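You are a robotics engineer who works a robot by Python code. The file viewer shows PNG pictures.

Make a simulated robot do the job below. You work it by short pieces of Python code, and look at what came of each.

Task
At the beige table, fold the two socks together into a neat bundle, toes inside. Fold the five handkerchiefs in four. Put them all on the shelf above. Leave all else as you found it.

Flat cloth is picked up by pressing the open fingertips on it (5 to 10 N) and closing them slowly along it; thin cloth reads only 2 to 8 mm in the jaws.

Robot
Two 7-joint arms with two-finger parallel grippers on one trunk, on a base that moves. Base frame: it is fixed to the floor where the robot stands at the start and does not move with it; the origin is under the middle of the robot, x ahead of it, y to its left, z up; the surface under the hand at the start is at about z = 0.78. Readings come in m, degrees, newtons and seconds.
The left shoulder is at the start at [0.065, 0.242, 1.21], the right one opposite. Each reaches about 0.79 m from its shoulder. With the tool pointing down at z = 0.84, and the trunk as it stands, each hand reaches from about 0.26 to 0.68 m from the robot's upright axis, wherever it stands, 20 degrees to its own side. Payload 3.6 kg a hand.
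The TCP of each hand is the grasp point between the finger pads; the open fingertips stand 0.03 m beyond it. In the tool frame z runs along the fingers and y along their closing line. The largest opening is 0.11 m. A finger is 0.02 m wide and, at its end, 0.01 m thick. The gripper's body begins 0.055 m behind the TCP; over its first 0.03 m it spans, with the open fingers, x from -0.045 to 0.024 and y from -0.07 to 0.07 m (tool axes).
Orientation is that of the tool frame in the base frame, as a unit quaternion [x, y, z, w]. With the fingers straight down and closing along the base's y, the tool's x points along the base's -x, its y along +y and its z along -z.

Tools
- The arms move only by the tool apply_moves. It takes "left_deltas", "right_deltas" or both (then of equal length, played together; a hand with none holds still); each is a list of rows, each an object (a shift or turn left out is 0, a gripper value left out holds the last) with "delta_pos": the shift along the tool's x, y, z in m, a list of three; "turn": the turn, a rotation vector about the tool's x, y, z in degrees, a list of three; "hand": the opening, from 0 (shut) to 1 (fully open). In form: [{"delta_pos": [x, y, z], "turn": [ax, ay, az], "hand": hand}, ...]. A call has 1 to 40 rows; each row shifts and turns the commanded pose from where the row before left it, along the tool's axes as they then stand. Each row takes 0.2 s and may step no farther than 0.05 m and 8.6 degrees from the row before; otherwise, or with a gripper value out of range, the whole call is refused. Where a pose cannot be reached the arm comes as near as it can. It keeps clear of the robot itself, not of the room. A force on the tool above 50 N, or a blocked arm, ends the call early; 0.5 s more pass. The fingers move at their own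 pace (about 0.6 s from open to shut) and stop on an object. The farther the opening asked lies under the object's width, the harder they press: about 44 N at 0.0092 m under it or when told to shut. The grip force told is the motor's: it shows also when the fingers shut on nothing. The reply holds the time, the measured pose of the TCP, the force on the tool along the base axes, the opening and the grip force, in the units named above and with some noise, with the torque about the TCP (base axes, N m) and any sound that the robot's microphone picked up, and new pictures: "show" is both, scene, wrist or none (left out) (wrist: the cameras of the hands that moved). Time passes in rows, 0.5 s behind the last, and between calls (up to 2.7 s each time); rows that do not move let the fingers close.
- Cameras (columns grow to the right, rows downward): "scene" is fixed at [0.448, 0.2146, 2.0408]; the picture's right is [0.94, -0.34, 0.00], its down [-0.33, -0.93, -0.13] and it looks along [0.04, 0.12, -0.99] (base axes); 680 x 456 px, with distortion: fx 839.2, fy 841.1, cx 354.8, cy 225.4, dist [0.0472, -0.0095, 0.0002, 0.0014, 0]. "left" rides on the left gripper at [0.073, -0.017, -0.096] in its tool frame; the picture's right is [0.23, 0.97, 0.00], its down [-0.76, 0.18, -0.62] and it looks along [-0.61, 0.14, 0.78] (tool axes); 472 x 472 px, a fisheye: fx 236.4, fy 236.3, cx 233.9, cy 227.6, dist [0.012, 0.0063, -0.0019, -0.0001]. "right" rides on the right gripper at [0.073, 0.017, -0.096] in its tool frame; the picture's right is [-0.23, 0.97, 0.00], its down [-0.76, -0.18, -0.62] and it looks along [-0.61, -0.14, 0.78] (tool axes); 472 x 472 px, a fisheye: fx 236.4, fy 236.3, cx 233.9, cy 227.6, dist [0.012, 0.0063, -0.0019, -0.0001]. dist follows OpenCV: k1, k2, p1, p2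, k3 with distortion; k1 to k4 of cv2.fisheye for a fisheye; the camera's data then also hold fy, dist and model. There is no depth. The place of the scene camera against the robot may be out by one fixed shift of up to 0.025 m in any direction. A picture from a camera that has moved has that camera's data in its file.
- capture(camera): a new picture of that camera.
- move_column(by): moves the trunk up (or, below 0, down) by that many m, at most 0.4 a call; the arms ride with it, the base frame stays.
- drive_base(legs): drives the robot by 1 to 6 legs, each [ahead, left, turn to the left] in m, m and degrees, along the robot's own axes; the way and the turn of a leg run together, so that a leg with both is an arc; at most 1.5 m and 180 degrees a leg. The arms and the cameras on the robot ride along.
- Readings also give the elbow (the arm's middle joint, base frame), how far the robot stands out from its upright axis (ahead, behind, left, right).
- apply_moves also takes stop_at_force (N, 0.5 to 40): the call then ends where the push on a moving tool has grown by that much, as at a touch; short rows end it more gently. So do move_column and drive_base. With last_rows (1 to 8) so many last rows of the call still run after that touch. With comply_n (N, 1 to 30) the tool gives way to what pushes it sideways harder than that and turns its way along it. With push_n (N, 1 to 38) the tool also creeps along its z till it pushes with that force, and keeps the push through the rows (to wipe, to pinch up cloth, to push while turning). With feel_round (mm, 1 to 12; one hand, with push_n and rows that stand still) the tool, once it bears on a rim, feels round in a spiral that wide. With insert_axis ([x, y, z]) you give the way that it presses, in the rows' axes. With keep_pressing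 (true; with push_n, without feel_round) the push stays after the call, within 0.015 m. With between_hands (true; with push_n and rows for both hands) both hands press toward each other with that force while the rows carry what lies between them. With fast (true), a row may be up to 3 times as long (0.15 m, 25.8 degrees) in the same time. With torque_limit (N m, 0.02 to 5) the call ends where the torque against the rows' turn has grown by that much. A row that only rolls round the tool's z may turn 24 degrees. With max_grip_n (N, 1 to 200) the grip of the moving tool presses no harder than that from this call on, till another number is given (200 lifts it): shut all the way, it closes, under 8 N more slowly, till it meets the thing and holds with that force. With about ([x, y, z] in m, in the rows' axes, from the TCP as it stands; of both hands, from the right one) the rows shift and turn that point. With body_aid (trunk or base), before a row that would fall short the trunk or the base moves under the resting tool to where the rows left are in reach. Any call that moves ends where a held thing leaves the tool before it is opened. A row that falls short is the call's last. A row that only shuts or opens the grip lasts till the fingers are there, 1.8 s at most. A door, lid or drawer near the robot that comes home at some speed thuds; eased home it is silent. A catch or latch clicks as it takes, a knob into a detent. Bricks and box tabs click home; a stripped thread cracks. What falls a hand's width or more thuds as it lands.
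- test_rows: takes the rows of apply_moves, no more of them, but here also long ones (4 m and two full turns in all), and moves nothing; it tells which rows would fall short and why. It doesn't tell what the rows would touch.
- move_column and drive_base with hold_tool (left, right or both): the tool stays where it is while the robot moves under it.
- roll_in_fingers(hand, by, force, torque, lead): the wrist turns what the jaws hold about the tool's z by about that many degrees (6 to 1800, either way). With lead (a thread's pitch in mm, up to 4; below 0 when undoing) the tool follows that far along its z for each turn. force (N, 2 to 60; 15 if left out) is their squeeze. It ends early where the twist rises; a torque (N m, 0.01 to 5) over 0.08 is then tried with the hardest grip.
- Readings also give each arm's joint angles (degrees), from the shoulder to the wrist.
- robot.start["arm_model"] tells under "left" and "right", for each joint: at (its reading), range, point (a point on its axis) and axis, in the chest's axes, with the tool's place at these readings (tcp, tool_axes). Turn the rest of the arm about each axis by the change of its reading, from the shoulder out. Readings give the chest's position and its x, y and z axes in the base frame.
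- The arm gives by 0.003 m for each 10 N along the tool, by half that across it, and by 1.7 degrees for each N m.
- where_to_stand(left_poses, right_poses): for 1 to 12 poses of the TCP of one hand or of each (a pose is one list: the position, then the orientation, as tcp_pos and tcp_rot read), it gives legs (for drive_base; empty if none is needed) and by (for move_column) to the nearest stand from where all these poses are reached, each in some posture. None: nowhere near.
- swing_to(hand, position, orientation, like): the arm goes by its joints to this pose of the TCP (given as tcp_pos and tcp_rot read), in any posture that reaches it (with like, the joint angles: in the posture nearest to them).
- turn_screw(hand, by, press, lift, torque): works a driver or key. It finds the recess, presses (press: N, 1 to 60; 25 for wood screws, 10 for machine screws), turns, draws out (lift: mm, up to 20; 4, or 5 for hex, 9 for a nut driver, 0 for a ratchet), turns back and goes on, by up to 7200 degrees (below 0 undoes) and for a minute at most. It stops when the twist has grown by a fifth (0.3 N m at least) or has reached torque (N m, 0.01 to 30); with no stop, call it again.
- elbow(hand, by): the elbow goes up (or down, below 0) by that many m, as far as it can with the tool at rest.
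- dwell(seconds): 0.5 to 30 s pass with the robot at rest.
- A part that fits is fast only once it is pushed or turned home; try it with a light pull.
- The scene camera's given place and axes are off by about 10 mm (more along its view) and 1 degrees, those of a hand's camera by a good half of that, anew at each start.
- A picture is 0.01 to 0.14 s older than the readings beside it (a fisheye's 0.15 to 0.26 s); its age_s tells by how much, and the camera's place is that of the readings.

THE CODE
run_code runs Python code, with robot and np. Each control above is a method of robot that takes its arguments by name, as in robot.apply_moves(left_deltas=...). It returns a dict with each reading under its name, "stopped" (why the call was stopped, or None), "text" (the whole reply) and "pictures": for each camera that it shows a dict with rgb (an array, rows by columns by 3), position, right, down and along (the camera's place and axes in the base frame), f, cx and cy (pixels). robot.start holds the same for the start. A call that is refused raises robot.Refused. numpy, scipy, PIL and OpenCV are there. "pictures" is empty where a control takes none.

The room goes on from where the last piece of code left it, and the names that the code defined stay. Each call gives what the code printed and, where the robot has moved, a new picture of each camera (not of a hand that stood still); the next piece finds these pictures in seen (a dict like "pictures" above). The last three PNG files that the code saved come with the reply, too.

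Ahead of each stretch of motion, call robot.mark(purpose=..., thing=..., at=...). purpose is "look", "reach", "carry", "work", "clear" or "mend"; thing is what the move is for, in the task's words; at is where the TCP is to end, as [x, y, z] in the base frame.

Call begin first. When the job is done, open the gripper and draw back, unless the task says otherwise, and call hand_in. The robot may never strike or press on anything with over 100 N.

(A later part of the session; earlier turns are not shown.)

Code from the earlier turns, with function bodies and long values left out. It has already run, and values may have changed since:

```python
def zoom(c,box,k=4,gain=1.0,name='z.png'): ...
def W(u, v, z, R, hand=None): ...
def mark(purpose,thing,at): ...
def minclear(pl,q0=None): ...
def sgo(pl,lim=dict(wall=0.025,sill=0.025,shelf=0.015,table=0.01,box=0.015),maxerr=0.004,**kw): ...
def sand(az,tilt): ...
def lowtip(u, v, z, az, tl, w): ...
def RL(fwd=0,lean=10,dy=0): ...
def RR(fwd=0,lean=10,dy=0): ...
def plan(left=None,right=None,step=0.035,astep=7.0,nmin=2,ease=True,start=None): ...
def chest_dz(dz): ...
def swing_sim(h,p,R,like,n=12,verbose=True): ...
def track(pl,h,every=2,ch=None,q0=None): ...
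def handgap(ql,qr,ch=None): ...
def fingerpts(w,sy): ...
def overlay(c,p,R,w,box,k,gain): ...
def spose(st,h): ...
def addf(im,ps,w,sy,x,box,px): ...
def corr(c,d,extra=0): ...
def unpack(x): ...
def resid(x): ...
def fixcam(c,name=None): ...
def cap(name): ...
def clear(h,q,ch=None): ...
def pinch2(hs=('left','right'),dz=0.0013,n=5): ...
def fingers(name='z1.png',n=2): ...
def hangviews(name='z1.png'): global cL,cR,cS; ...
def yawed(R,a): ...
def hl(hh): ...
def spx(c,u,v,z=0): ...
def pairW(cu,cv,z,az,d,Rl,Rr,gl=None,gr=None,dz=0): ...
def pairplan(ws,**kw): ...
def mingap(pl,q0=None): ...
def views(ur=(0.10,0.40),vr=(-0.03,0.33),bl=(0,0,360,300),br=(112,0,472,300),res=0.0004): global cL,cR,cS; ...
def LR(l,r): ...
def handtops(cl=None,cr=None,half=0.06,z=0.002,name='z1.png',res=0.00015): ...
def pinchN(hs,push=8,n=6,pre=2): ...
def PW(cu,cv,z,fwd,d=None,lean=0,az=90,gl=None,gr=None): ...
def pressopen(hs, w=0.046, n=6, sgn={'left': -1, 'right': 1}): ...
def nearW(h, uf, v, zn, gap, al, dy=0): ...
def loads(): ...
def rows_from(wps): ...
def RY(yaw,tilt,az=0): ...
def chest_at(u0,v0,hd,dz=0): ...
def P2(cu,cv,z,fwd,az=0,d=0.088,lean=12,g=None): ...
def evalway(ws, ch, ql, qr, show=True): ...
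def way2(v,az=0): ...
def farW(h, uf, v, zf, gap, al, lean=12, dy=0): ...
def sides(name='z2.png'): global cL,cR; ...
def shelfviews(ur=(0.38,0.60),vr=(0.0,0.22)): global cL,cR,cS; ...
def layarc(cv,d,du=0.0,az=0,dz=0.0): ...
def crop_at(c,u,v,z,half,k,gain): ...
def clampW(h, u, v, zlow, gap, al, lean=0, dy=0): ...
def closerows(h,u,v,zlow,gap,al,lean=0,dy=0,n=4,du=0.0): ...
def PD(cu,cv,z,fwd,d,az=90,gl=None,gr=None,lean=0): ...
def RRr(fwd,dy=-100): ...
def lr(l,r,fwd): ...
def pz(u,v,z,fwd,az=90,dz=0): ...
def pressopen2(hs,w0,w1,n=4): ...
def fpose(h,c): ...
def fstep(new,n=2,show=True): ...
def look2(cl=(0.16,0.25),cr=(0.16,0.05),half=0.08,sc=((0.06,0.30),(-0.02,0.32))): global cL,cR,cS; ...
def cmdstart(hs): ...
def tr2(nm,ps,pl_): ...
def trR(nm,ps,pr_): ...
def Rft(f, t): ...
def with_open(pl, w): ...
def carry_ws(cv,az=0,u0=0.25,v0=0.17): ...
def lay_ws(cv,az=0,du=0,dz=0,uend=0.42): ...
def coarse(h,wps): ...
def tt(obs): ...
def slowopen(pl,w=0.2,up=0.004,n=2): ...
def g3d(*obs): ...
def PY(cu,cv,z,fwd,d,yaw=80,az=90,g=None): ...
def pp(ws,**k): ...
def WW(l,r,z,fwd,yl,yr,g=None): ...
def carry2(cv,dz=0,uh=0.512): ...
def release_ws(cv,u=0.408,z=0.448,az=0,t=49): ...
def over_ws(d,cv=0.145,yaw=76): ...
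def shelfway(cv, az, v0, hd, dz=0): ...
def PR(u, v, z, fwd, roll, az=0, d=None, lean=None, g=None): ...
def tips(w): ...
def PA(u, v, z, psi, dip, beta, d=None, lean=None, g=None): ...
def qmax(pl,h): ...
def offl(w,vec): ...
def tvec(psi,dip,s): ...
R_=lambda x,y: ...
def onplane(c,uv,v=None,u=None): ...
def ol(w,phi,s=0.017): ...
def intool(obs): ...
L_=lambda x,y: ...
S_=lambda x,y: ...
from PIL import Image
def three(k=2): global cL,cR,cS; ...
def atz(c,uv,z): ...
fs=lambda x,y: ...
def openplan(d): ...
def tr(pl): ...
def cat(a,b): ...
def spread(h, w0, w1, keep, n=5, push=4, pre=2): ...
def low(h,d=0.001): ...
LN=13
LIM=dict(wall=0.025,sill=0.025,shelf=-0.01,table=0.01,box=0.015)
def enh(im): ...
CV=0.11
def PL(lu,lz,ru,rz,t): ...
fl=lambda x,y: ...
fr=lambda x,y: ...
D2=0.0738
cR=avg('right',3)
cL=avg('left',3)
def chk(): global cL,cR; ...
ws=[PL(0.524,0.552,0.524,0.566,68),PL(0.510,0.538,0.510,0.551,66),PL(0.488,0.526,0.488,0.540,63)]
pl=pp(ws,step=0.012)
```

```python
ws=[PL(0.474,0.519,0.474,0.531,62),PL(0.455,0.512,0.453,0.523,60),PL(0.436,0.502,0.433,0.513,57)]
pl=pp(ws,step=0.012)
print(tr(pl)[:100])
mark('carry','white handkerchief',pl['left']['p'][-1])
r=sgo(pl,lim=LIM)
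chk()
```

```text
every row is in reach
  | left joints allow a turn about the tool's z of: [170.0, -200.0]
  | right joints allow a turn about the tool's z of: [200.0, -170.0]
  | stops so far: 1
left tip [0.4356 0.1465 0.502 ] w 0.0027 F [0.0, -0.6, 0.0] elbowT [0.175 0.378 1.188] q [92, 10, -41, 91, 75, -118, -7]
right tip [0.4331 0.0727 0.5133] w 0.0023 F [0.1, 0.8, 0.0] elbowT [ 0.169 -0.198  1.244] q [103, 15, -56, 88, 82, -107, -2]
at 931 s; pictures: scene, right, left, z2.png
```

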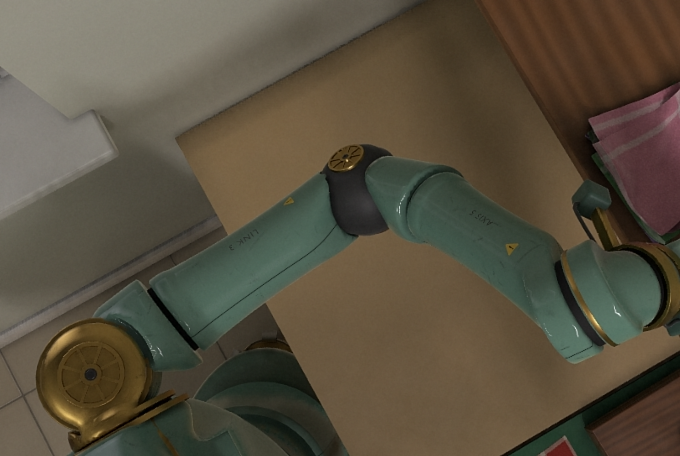

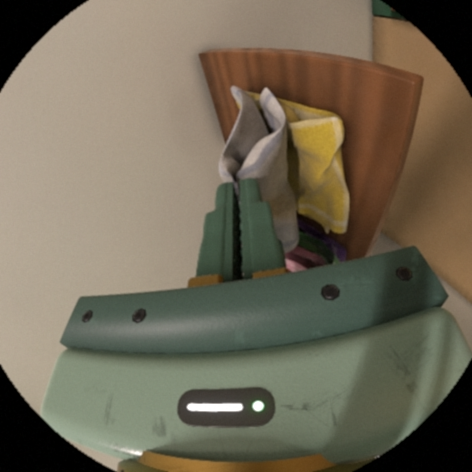

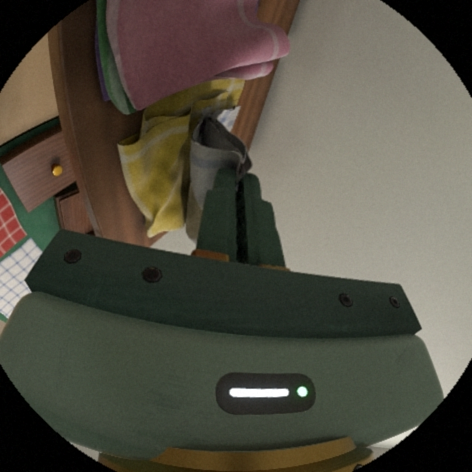

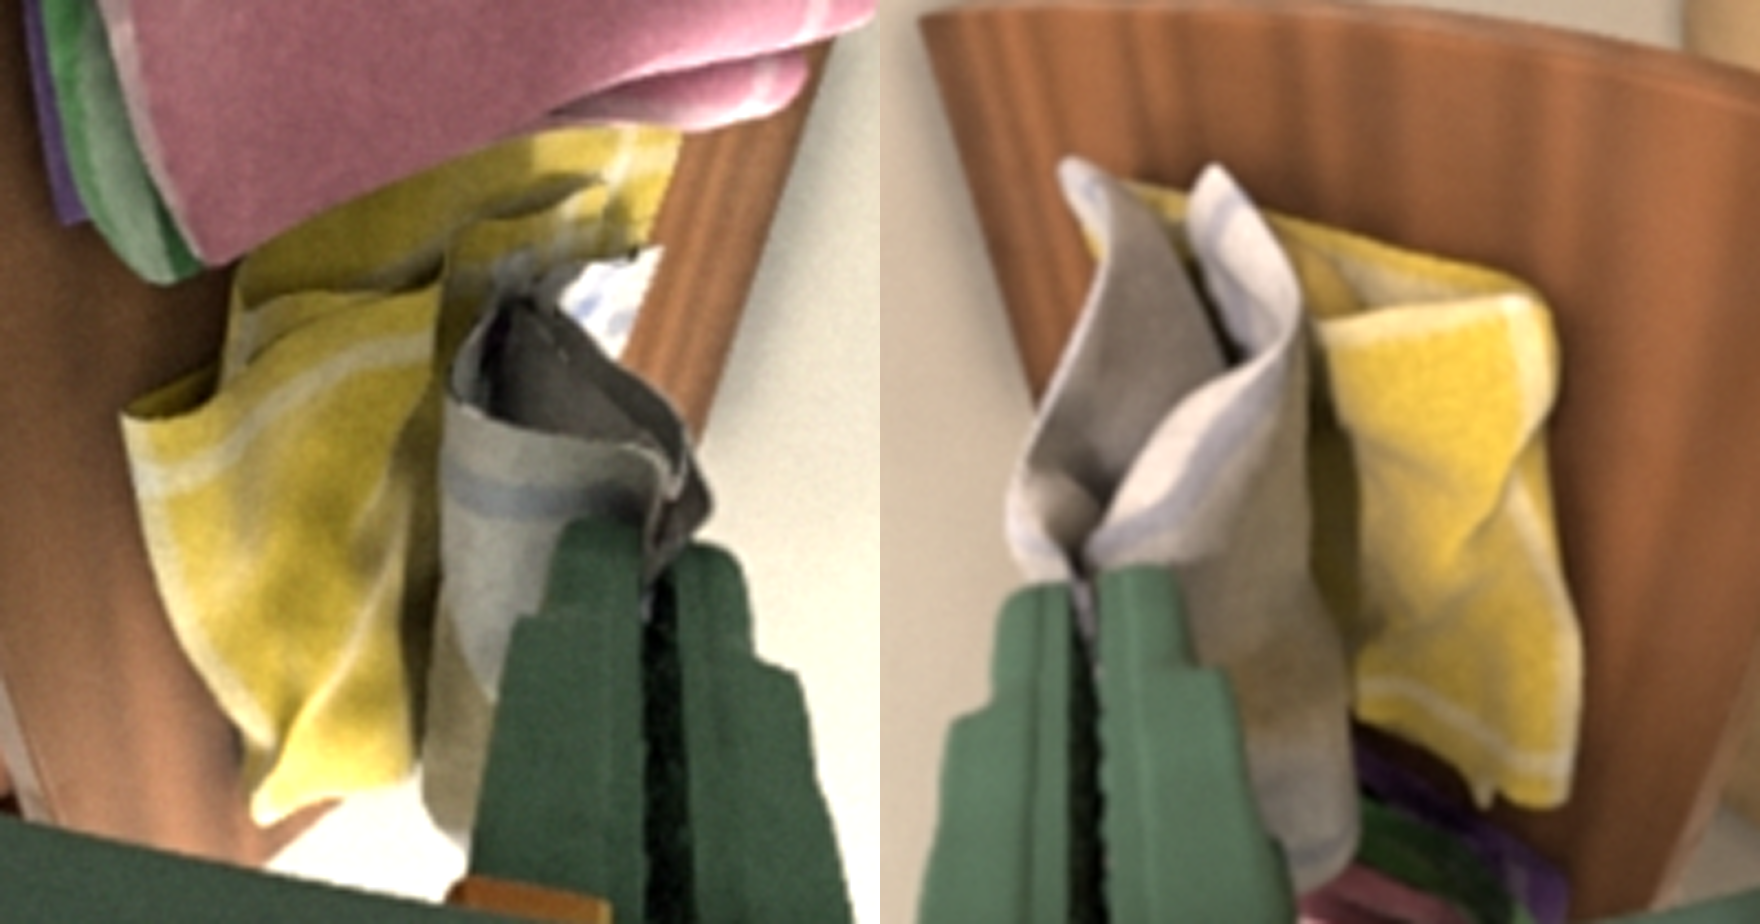

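```python
for nm,p in dict(outer=(505,275),mid=(535,255),far=(662,247),belly=(440,560)).items():
    print(nm,[atz(cL,fl(*p),z).tolist() for z in (0.435,0.445,0.455)])
for nm,p in dict(neart=(1215,165),fart=(1068,157),belly=(1308,500)).items():
    print(nm,[atz(cR,fr(*p),z).tolist() for z in (0.44,0.45,0.46)])
Image.fromarray(np.hstack([zoom(cL,(170,85,260,175),9,3.0,None),zoom(cR,(210,70,300,160),9,1.6,None)])).save('z1.png')
```

```text
outer [[0.48, 0.156, 0.435], [0.467, 0.163, 0.445], [0.454, 0.171, 0.455]]
mid [[0.488, 0.158, 0.435], [0.474, 0.166, 0.445], [0.461, 0.173, 0.455]]
far [[0.534, 0.15, 0.435], [0.517, 0.158, 0.445], [0.499, 0.166, 0.455]]
belly [[0.472, 0.088, 0.435], [0.46, 0.101, 0.445], [0.448, 0.115, 0.455]]
neart [[0.481, 0.037, 0.44], [0.469, 0.031, 0.45], [0.457, 0.026, 0.46]]
fart [[0.528, 0.042, 0.44], [0.512, 0.036, 0.45], [0.497, 0.03, 0.46]]
belly [[0.467, 0.108, 0.44], [0.456, 0.097, 0.45], [0.445, 0.086, 0.46]]
at 931 s; pictures: z1.png
```

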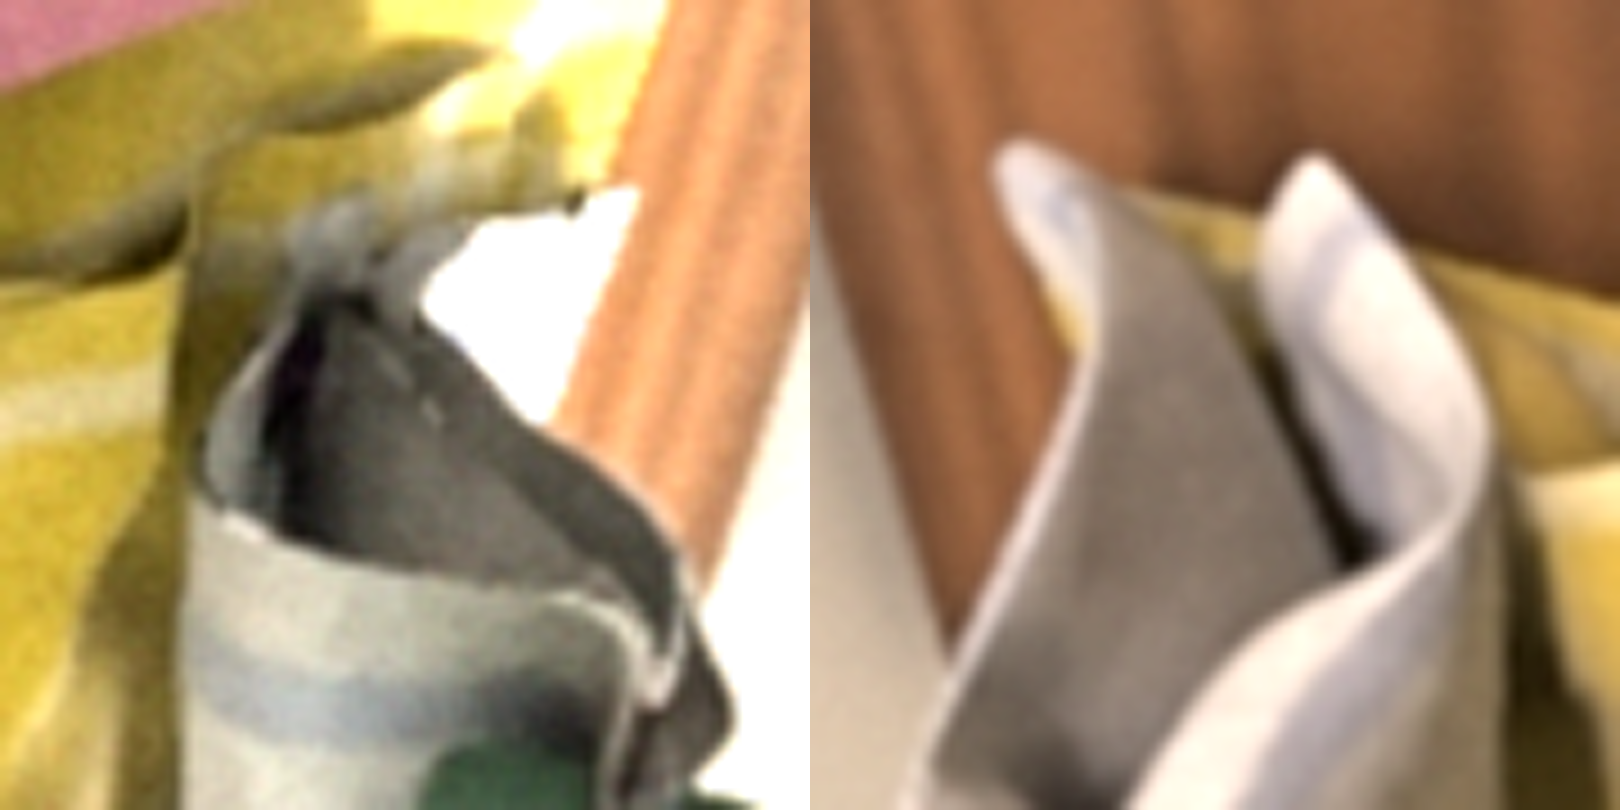

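```python
ws=[PL(0.468,0.538,0.467,0.551,62),PL(0.498,0.574,0.498,0.588,67),PL(0.534,0.578,0.534,0.592,69),PL(0.545,0.560,0.545,0.574,69),
    PL(0.538,0.541,0.538,0.554,68),PL(0.524,0.526,0.524,0.538,66),PL(0.505,0.512,0.504,0.523,63),PL(0.484,0.499,0.483,0.509,60)]
pl=pp(ws,step=0.014)
print(tr(pl)[:100],len(pl['left']['rows']))
mark('mend','white handkerchief',pl['left']['p'][-1])
r=sgo(pl,lim=LIM)
chk()
```

```text
every row is in reach 20
  | left joints allow a turn about the tool's z of: [160.0, -220.0]
  | right joints allow a turn about the tool's z of: [210.0, -160.0]
  | stops so far: 1
left tip [0.4843 0.1471 0.499 ] w 0.0027 F [0.0, -0.1, -0.2] elbowT [0.175 0.369 1.189] q [92, 8, -41, 81, 64, -104, -19]
right tip [0.4833 0.0732 0.509 ] w 0.0023 F [0.4, 0.9, 0.2] elbowT [ 0.173 -0.179  1.233] q [101, 12, -55, 78, 71, -96, -13]
at 935 s; pictures: scene, right, left, z2.png
```

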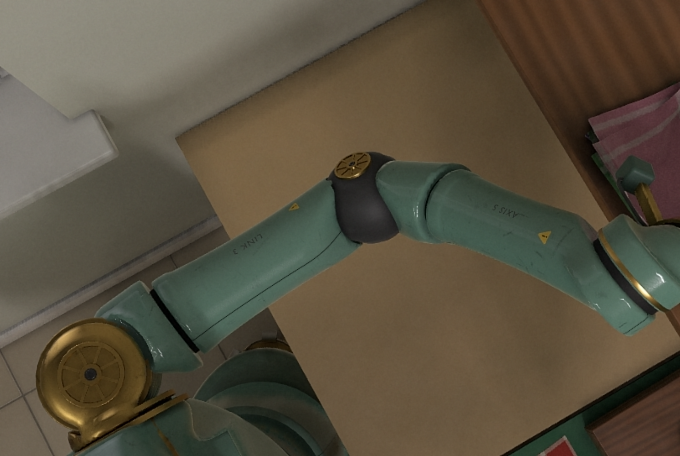

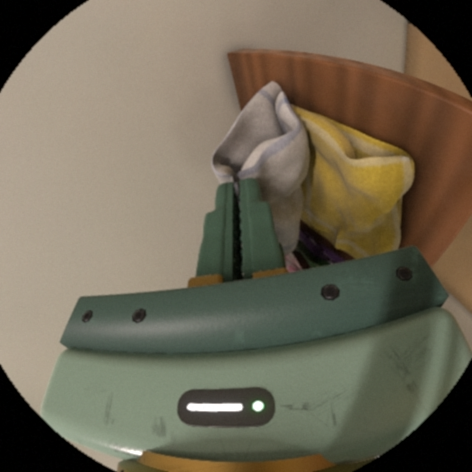

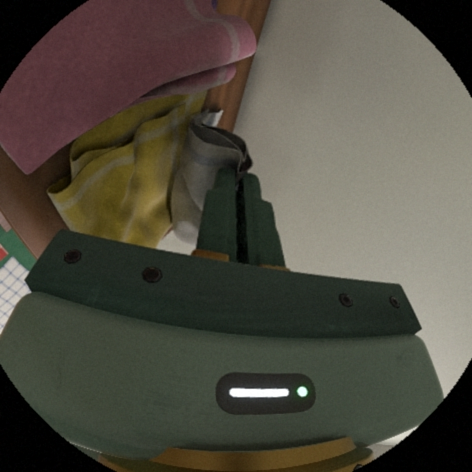

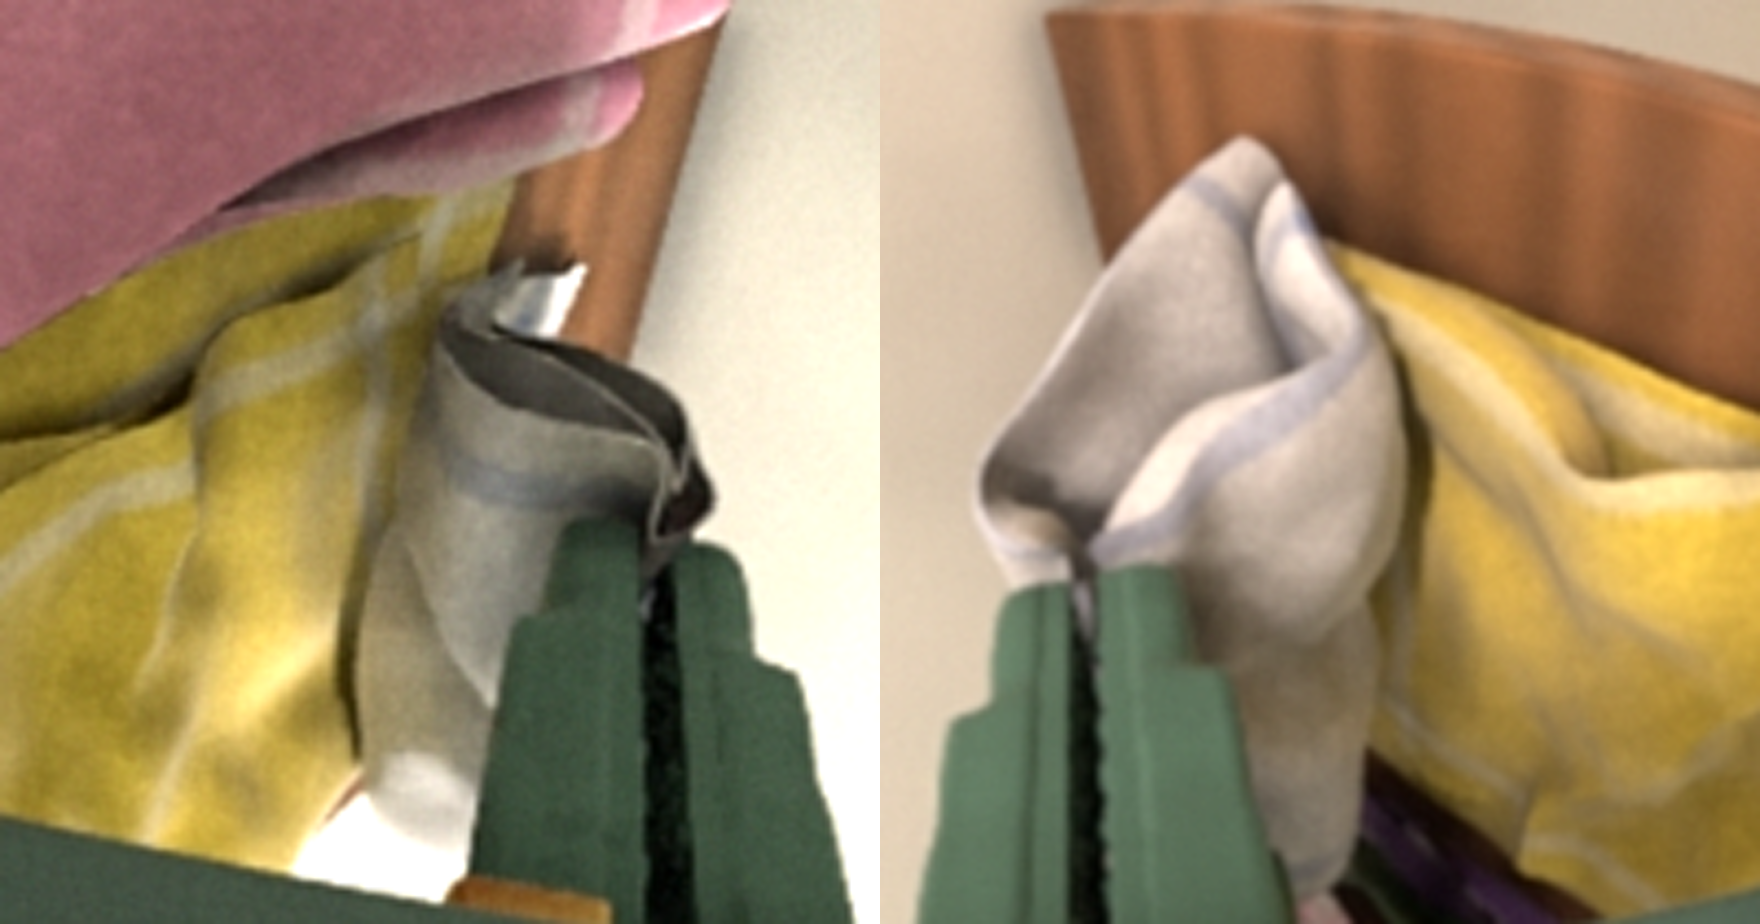

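```python
for nm,p in dict(outer=(490,280),mid=(522,260),far=(587,265),belly=(358,680)).items():
    print(nm,[atz(cL,fl(*p),z).tolist() for z in (0.435,0.445,0.455)])
for nm,p in dict(neart=(1285,182),fart=(1245,137),belly=(1408,470)).items():
    print(nm,[atz(cR,fr(*p),z).tolist() for z in (0.44,0.45,0.46)])
Image.fromarray(np.hstack([zoom(cL,(160,85,250,175),9,2.4,None),zoom(cR,(235,70,325,160),9,1.6,None)])).save('z1.png')
```

```text
outer [[0.527, 0.157, 0.435], [0.513, 0.165, 0.445], [0.499, 0.173, 0.455]]
mid [[0.536, 0.159, 0.435], [0.521, 0.167, 0.445], [0.507, 0.175, 0.455]]
far [[0.56, 0.152, 0.435], [0.543, 0.16, 0.445], [0.526, 0.169, 0.455]]
belly [[0.498, 0.071, 0.435], [0.487, 0.087, 0.445], [0.476, 0.103, 0.455]]
neart [[0.515, 0.035, 0.44], [0.503, 0.03, 0.45], [0.492, 0.024, 0.46]]
fart [[0.524, 0.029, 0.44], [0.511, 0.024, 0.45], [0.499, 0.019, 0.46]]
belly [[0.49, 0.083, 0.44], [0.48, 0.073, 0.45], [0.471, 0.064, 0.46]]
at 935 s; pictures: z1.png
```

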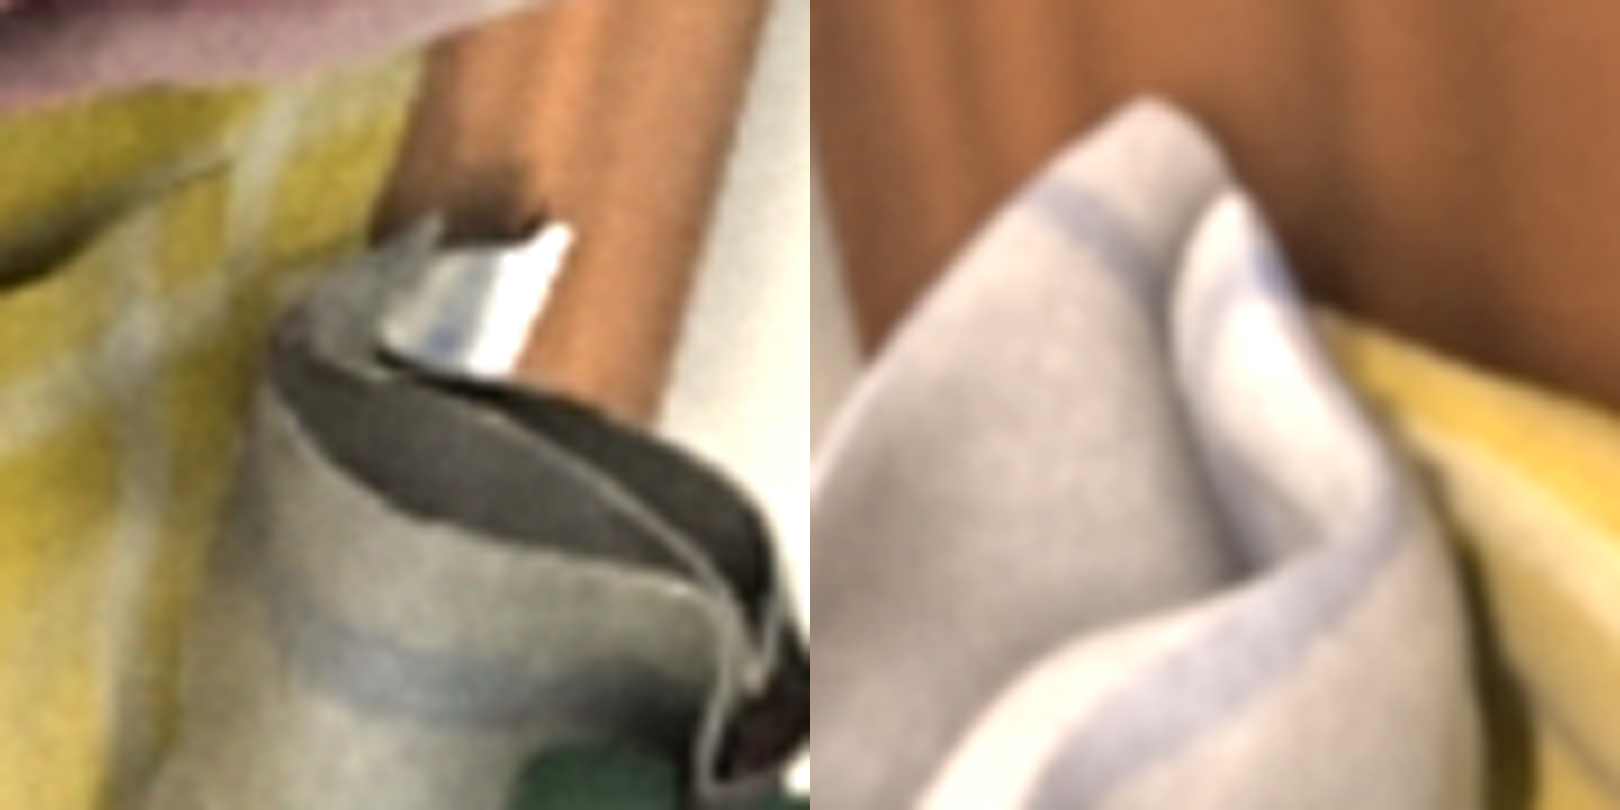

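```python
ws=[PL(0.462,0.491,0.459,0.503,58),PL(0.440,0.482,0.434,0.494,55),PL(0.422,0.470,0.414,0.480,51)]
pl=pp(ws,step=0.012)
print(tr(pl)[:100],len(pl['left']['rows']),minclear(pl))
mark('carry','white handkerchief',pl['left']['p'][-1])
r=sgo(pl,lim=LIM)
chk()
Image.fromarray(np.hstack([zoom(cL,(130,50,370,240),3.9,1.8,None),zoom(cR,(100,70,340,260),3.9,1.5,None)])).save('z1.png')
```

```text
every row is in reach 8 ({'wall': (0.201, 'upper', 'left'), 'sill': (0.208, 'upper', 'left'), 'shelf': (0.041, 'body', 'left'), 'box': (0.354, 'upper', 'right'), 'table': (0.324, 'upper', 'left')}, np.float64(7.163395911209222e-05))
  | left joints allow a turn about the tool's z of: [170.0, -200.0]
  | right joints allow a turn about the tool's z of: [170.0, -170.0]
  | stops so far: 1
left tip [0.4225 0.1469 0.4698] w 0.0027 F [0.1, 0.0, 0.1] elbowT [0.174 0.376 1.173] q [89, 9, -40, 92, 80, -125, -1]
right tip [0.4135 0.0734 0.4796] w 0.0023 F [0.1, 0.8, 0.1] elbowT [ 0.17  -0.203  1.23 ] q [100, 16, -56, 92, 87, -112, 4]
at 937 s; pictures: scene, right, left, z2.png, z1.png
```

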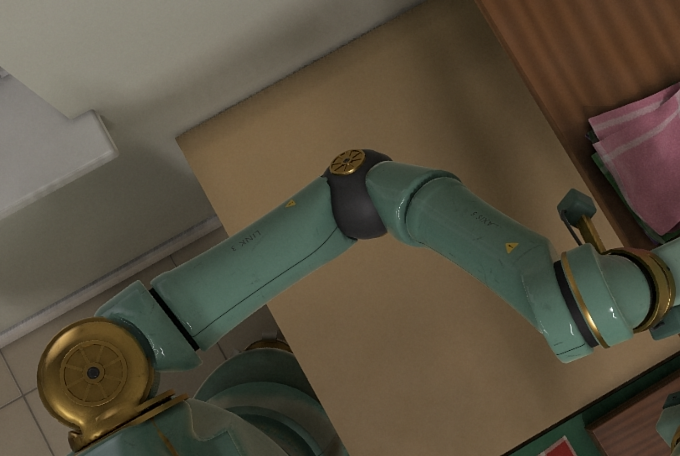

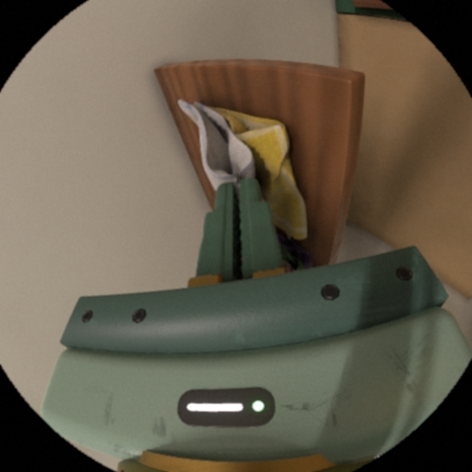

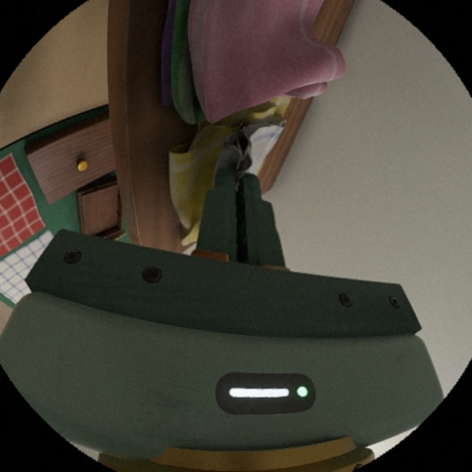

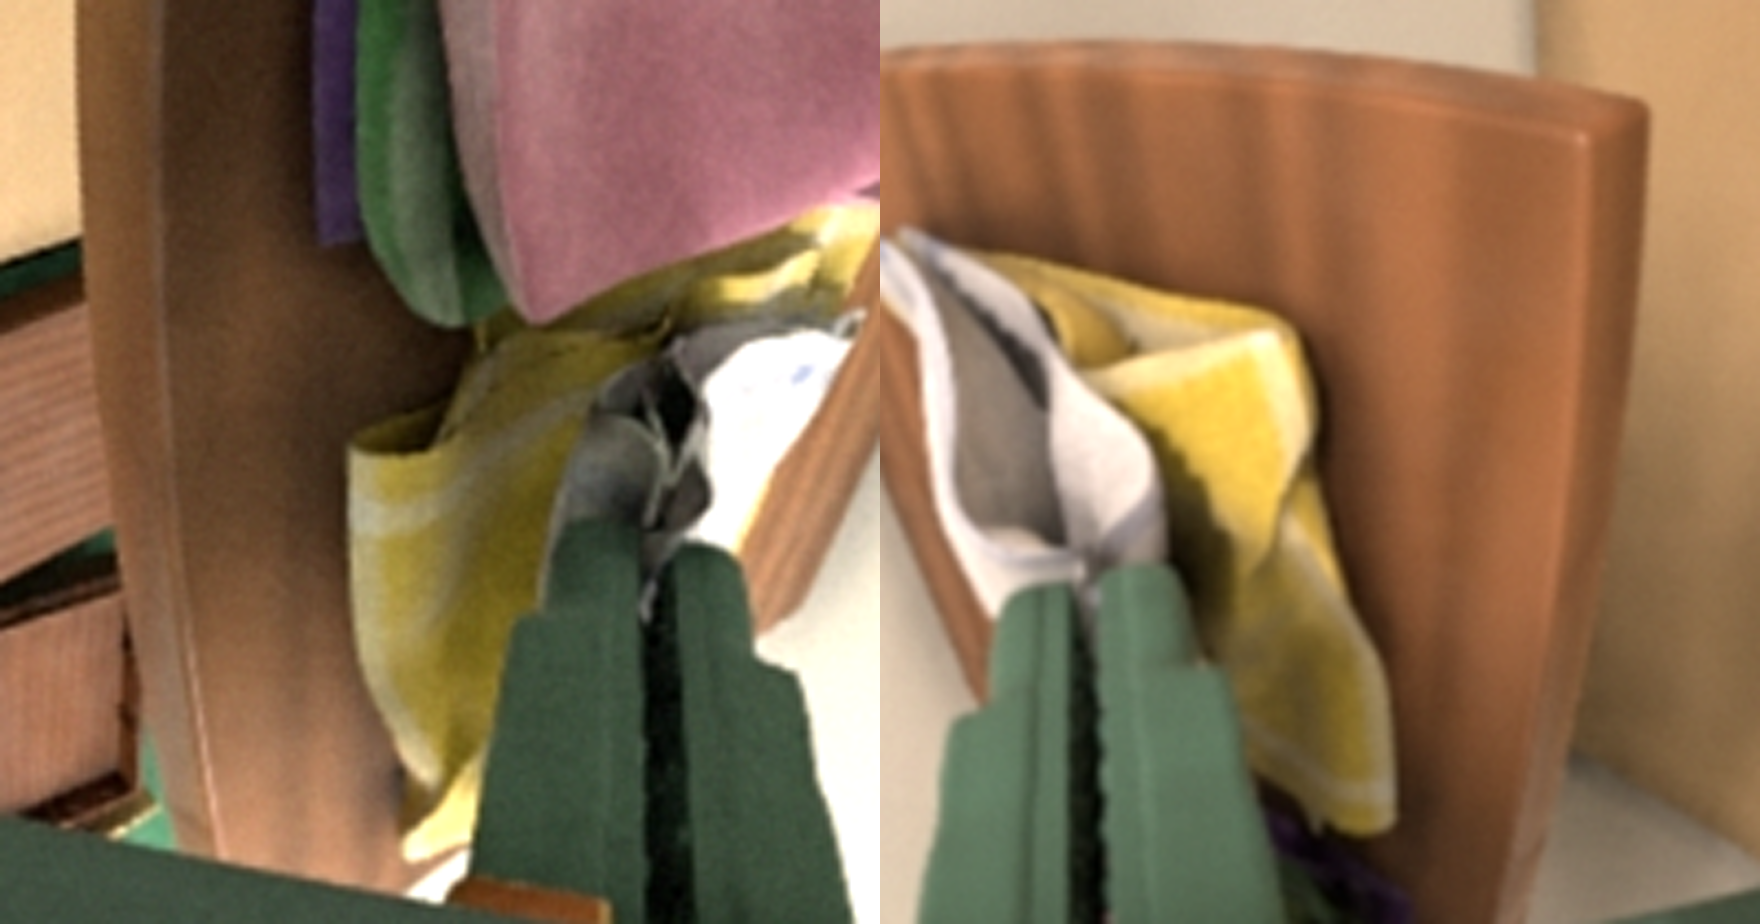

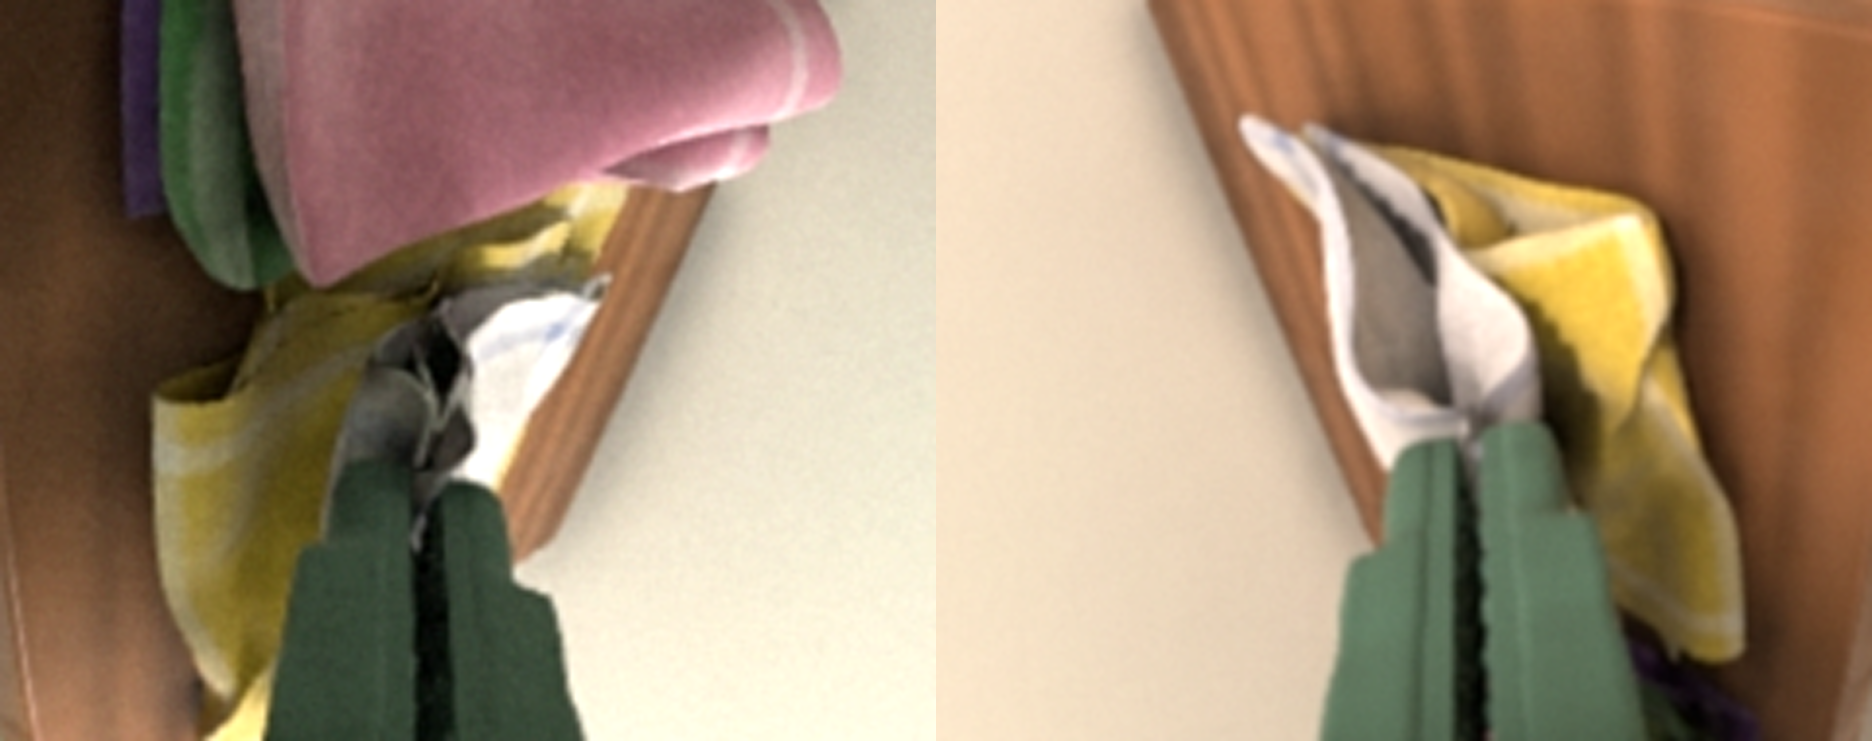

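```python
gl=lambda x,y:[130+x/3.9-.37,50+y/3.9-.37]
gr=lambda x,y:[100+(x-936)/3.9-.37,70+y/3.9-.37]
for nm,p in dict(c1=(610,278),c2=(600,303),c3=(545,280)).items():
    print(nm,[atz(cL,gl(*p),z).tolist() for z in (0.435,0.445,0.455)])
for nm,p in dict(neart=(1310,125),fart=(1243,118)).items():
    print(nm,[atz(cR,gr(*p),z).tolist() for z in (0.45,0.46,0.47)])
Image.fromarray(np.hstack([zoom(cL,(215,95,305,185),9,1.5,None),zoom(cR,(170,85,260,175),9,1.4,None)])).save('z1.png')
```

```text
c1 [[0.537, 0.151, 0.435], [0.515, 0.16, 0.445], [0.492, 0.17, 0.455]]
c2 [[0.538, 0.143, 0.435], [0.515, 0.153, 0.445], [0.492, 0.164, 0.455]]
c3 [[0.504, 0.156, 0.435], [0.485, 0.165, 0.445], [0.466, 0.174, 0.455]]
neart [[0.484, 0.034, 0.45], [0.465, 0.027, 0.46], [0.446, 0.02, 0.47]]
fart [[0.512, 0.035, 0.45], [0.49, 0.028, 0.46], [0.468, 0.021, 0.47]]
at 937 s; pictures: z1.png
```

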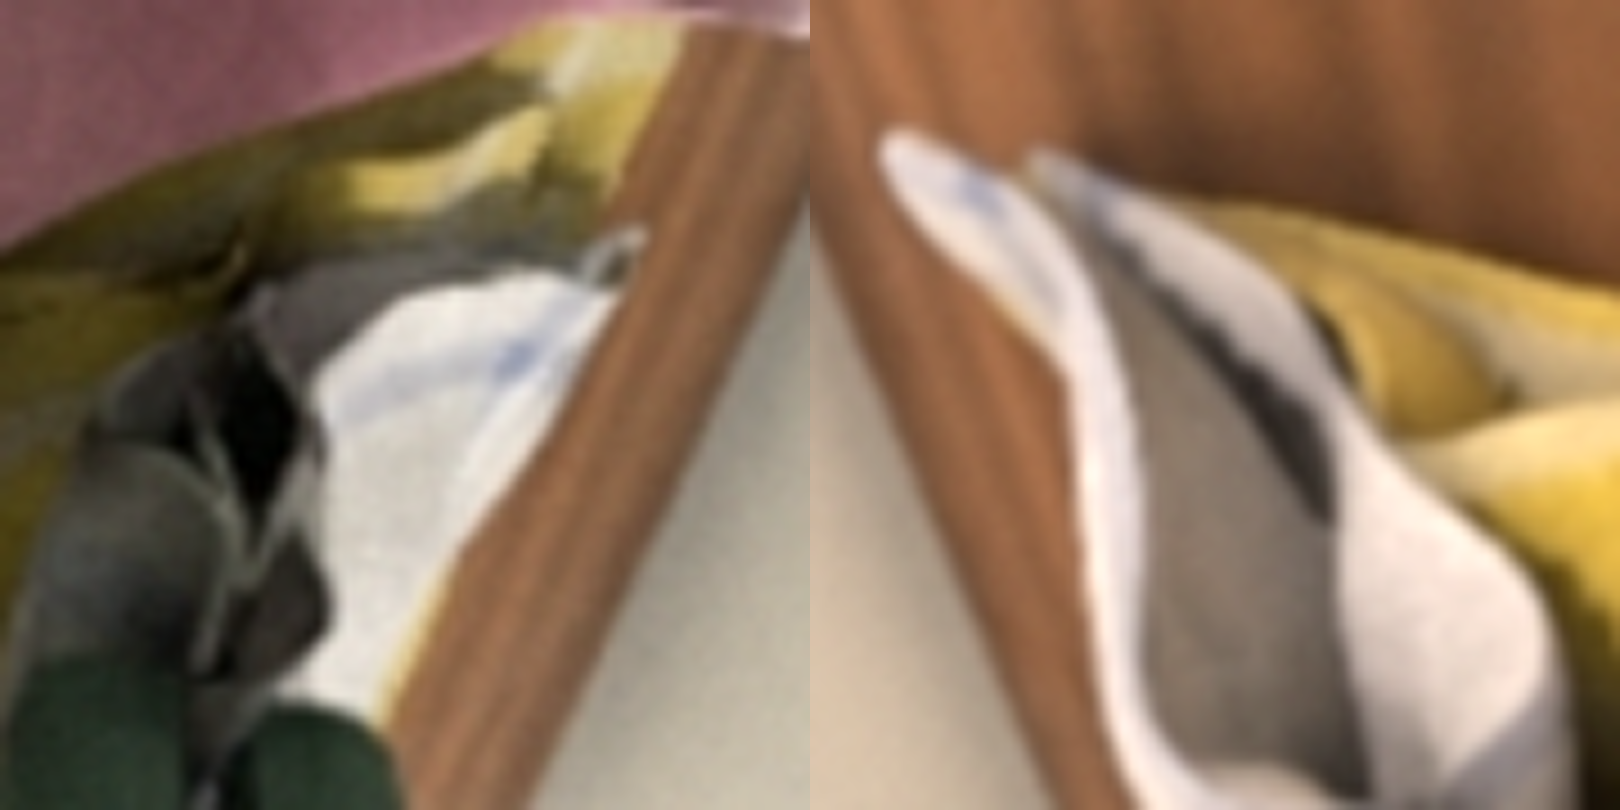

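```python
ws=[PL(0.414,0.463,0.407,0.471,50)]
pl=pp(ws,step=0.008)
mark('carry','white handkerchief',pl['left']['p'][-1])
r=sgo(pl,lim=LIM)
ws=[PL(0.404,0.473,0.397,0.481,50),(W(0.378,CV+0.039,0.497,RL(50,LN)),W(0.371,CV-0.039,0.503,RR(50,LN))),P2(0.342,CV-0.015,0.522,48,0,d=D2+0.04,lean=12)]
pl=pp(ws,step=0.022); slowopen(pl,w=0.23,up=0.002,n=3)
print(tr(pl)[:100],minclear(pl))
mark('clear','white handkerchief',pl['left']['p'][-1])
r=sgo(pl,lim=LIM)
shelfviews(ur=(0.36,0.58),vr=(0.0,0.22))
```

```text
| left joints allow a turn about the tool's z of: [170.0, -190.0]
  | right joints allow a turn about the tool's z of: [160.0, -170.0]
  | stops so far: 1
left tip [0.4138 0.1472 0.4634] w 0.0027 F [-0.3, -0.3, 0.4] elbowT [0.173 0.38  1.17 ] q [88, 10, -40, 95, 83, -127, 1]
right tip [0.4069 0.0729 0.471 ] w 0.0023 F [0.2, 0.7, 0.2] elbowT [ 0.169 -0.205  1.23 ] q [100, 16, -57, 93, 89, -114, 6]
every row is in reach ({'wall': (0.178, 'upper', 'left'), 'sill': (0.206, 'upper', 'left'), 'shelf': (0.063, 'body', 'left'), 'box': (0.354, 'upper', 'right'), 'table': (0.317, 'upper', 'left')}, np.float64(0.00013236462264178584))
  | left joints allow a turn about the tool's z of: [200.0, -160.0]
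  | right joints allow a turn about the tool's z of: [160.0, -200.0]
  | stops so far: 1
left tip [0.3422 0.1512 0.5239] w 0.0257 F [-0.2, -0.3, 0.0] elbowT [0.168 0.401 1.246] q [103, 14, -46, 100, 110, -142, 25]
right tip [0.3421 0.0376 0.5243] w 0.0253 F [0.1, 0.8, 0.0] elbowT [ 0.149 -0.243  1.282] q [111, 24, -57, 102, 109, -124, 18]
at 941 s; pictures: scene, right, left, z2.png, z1.png
```

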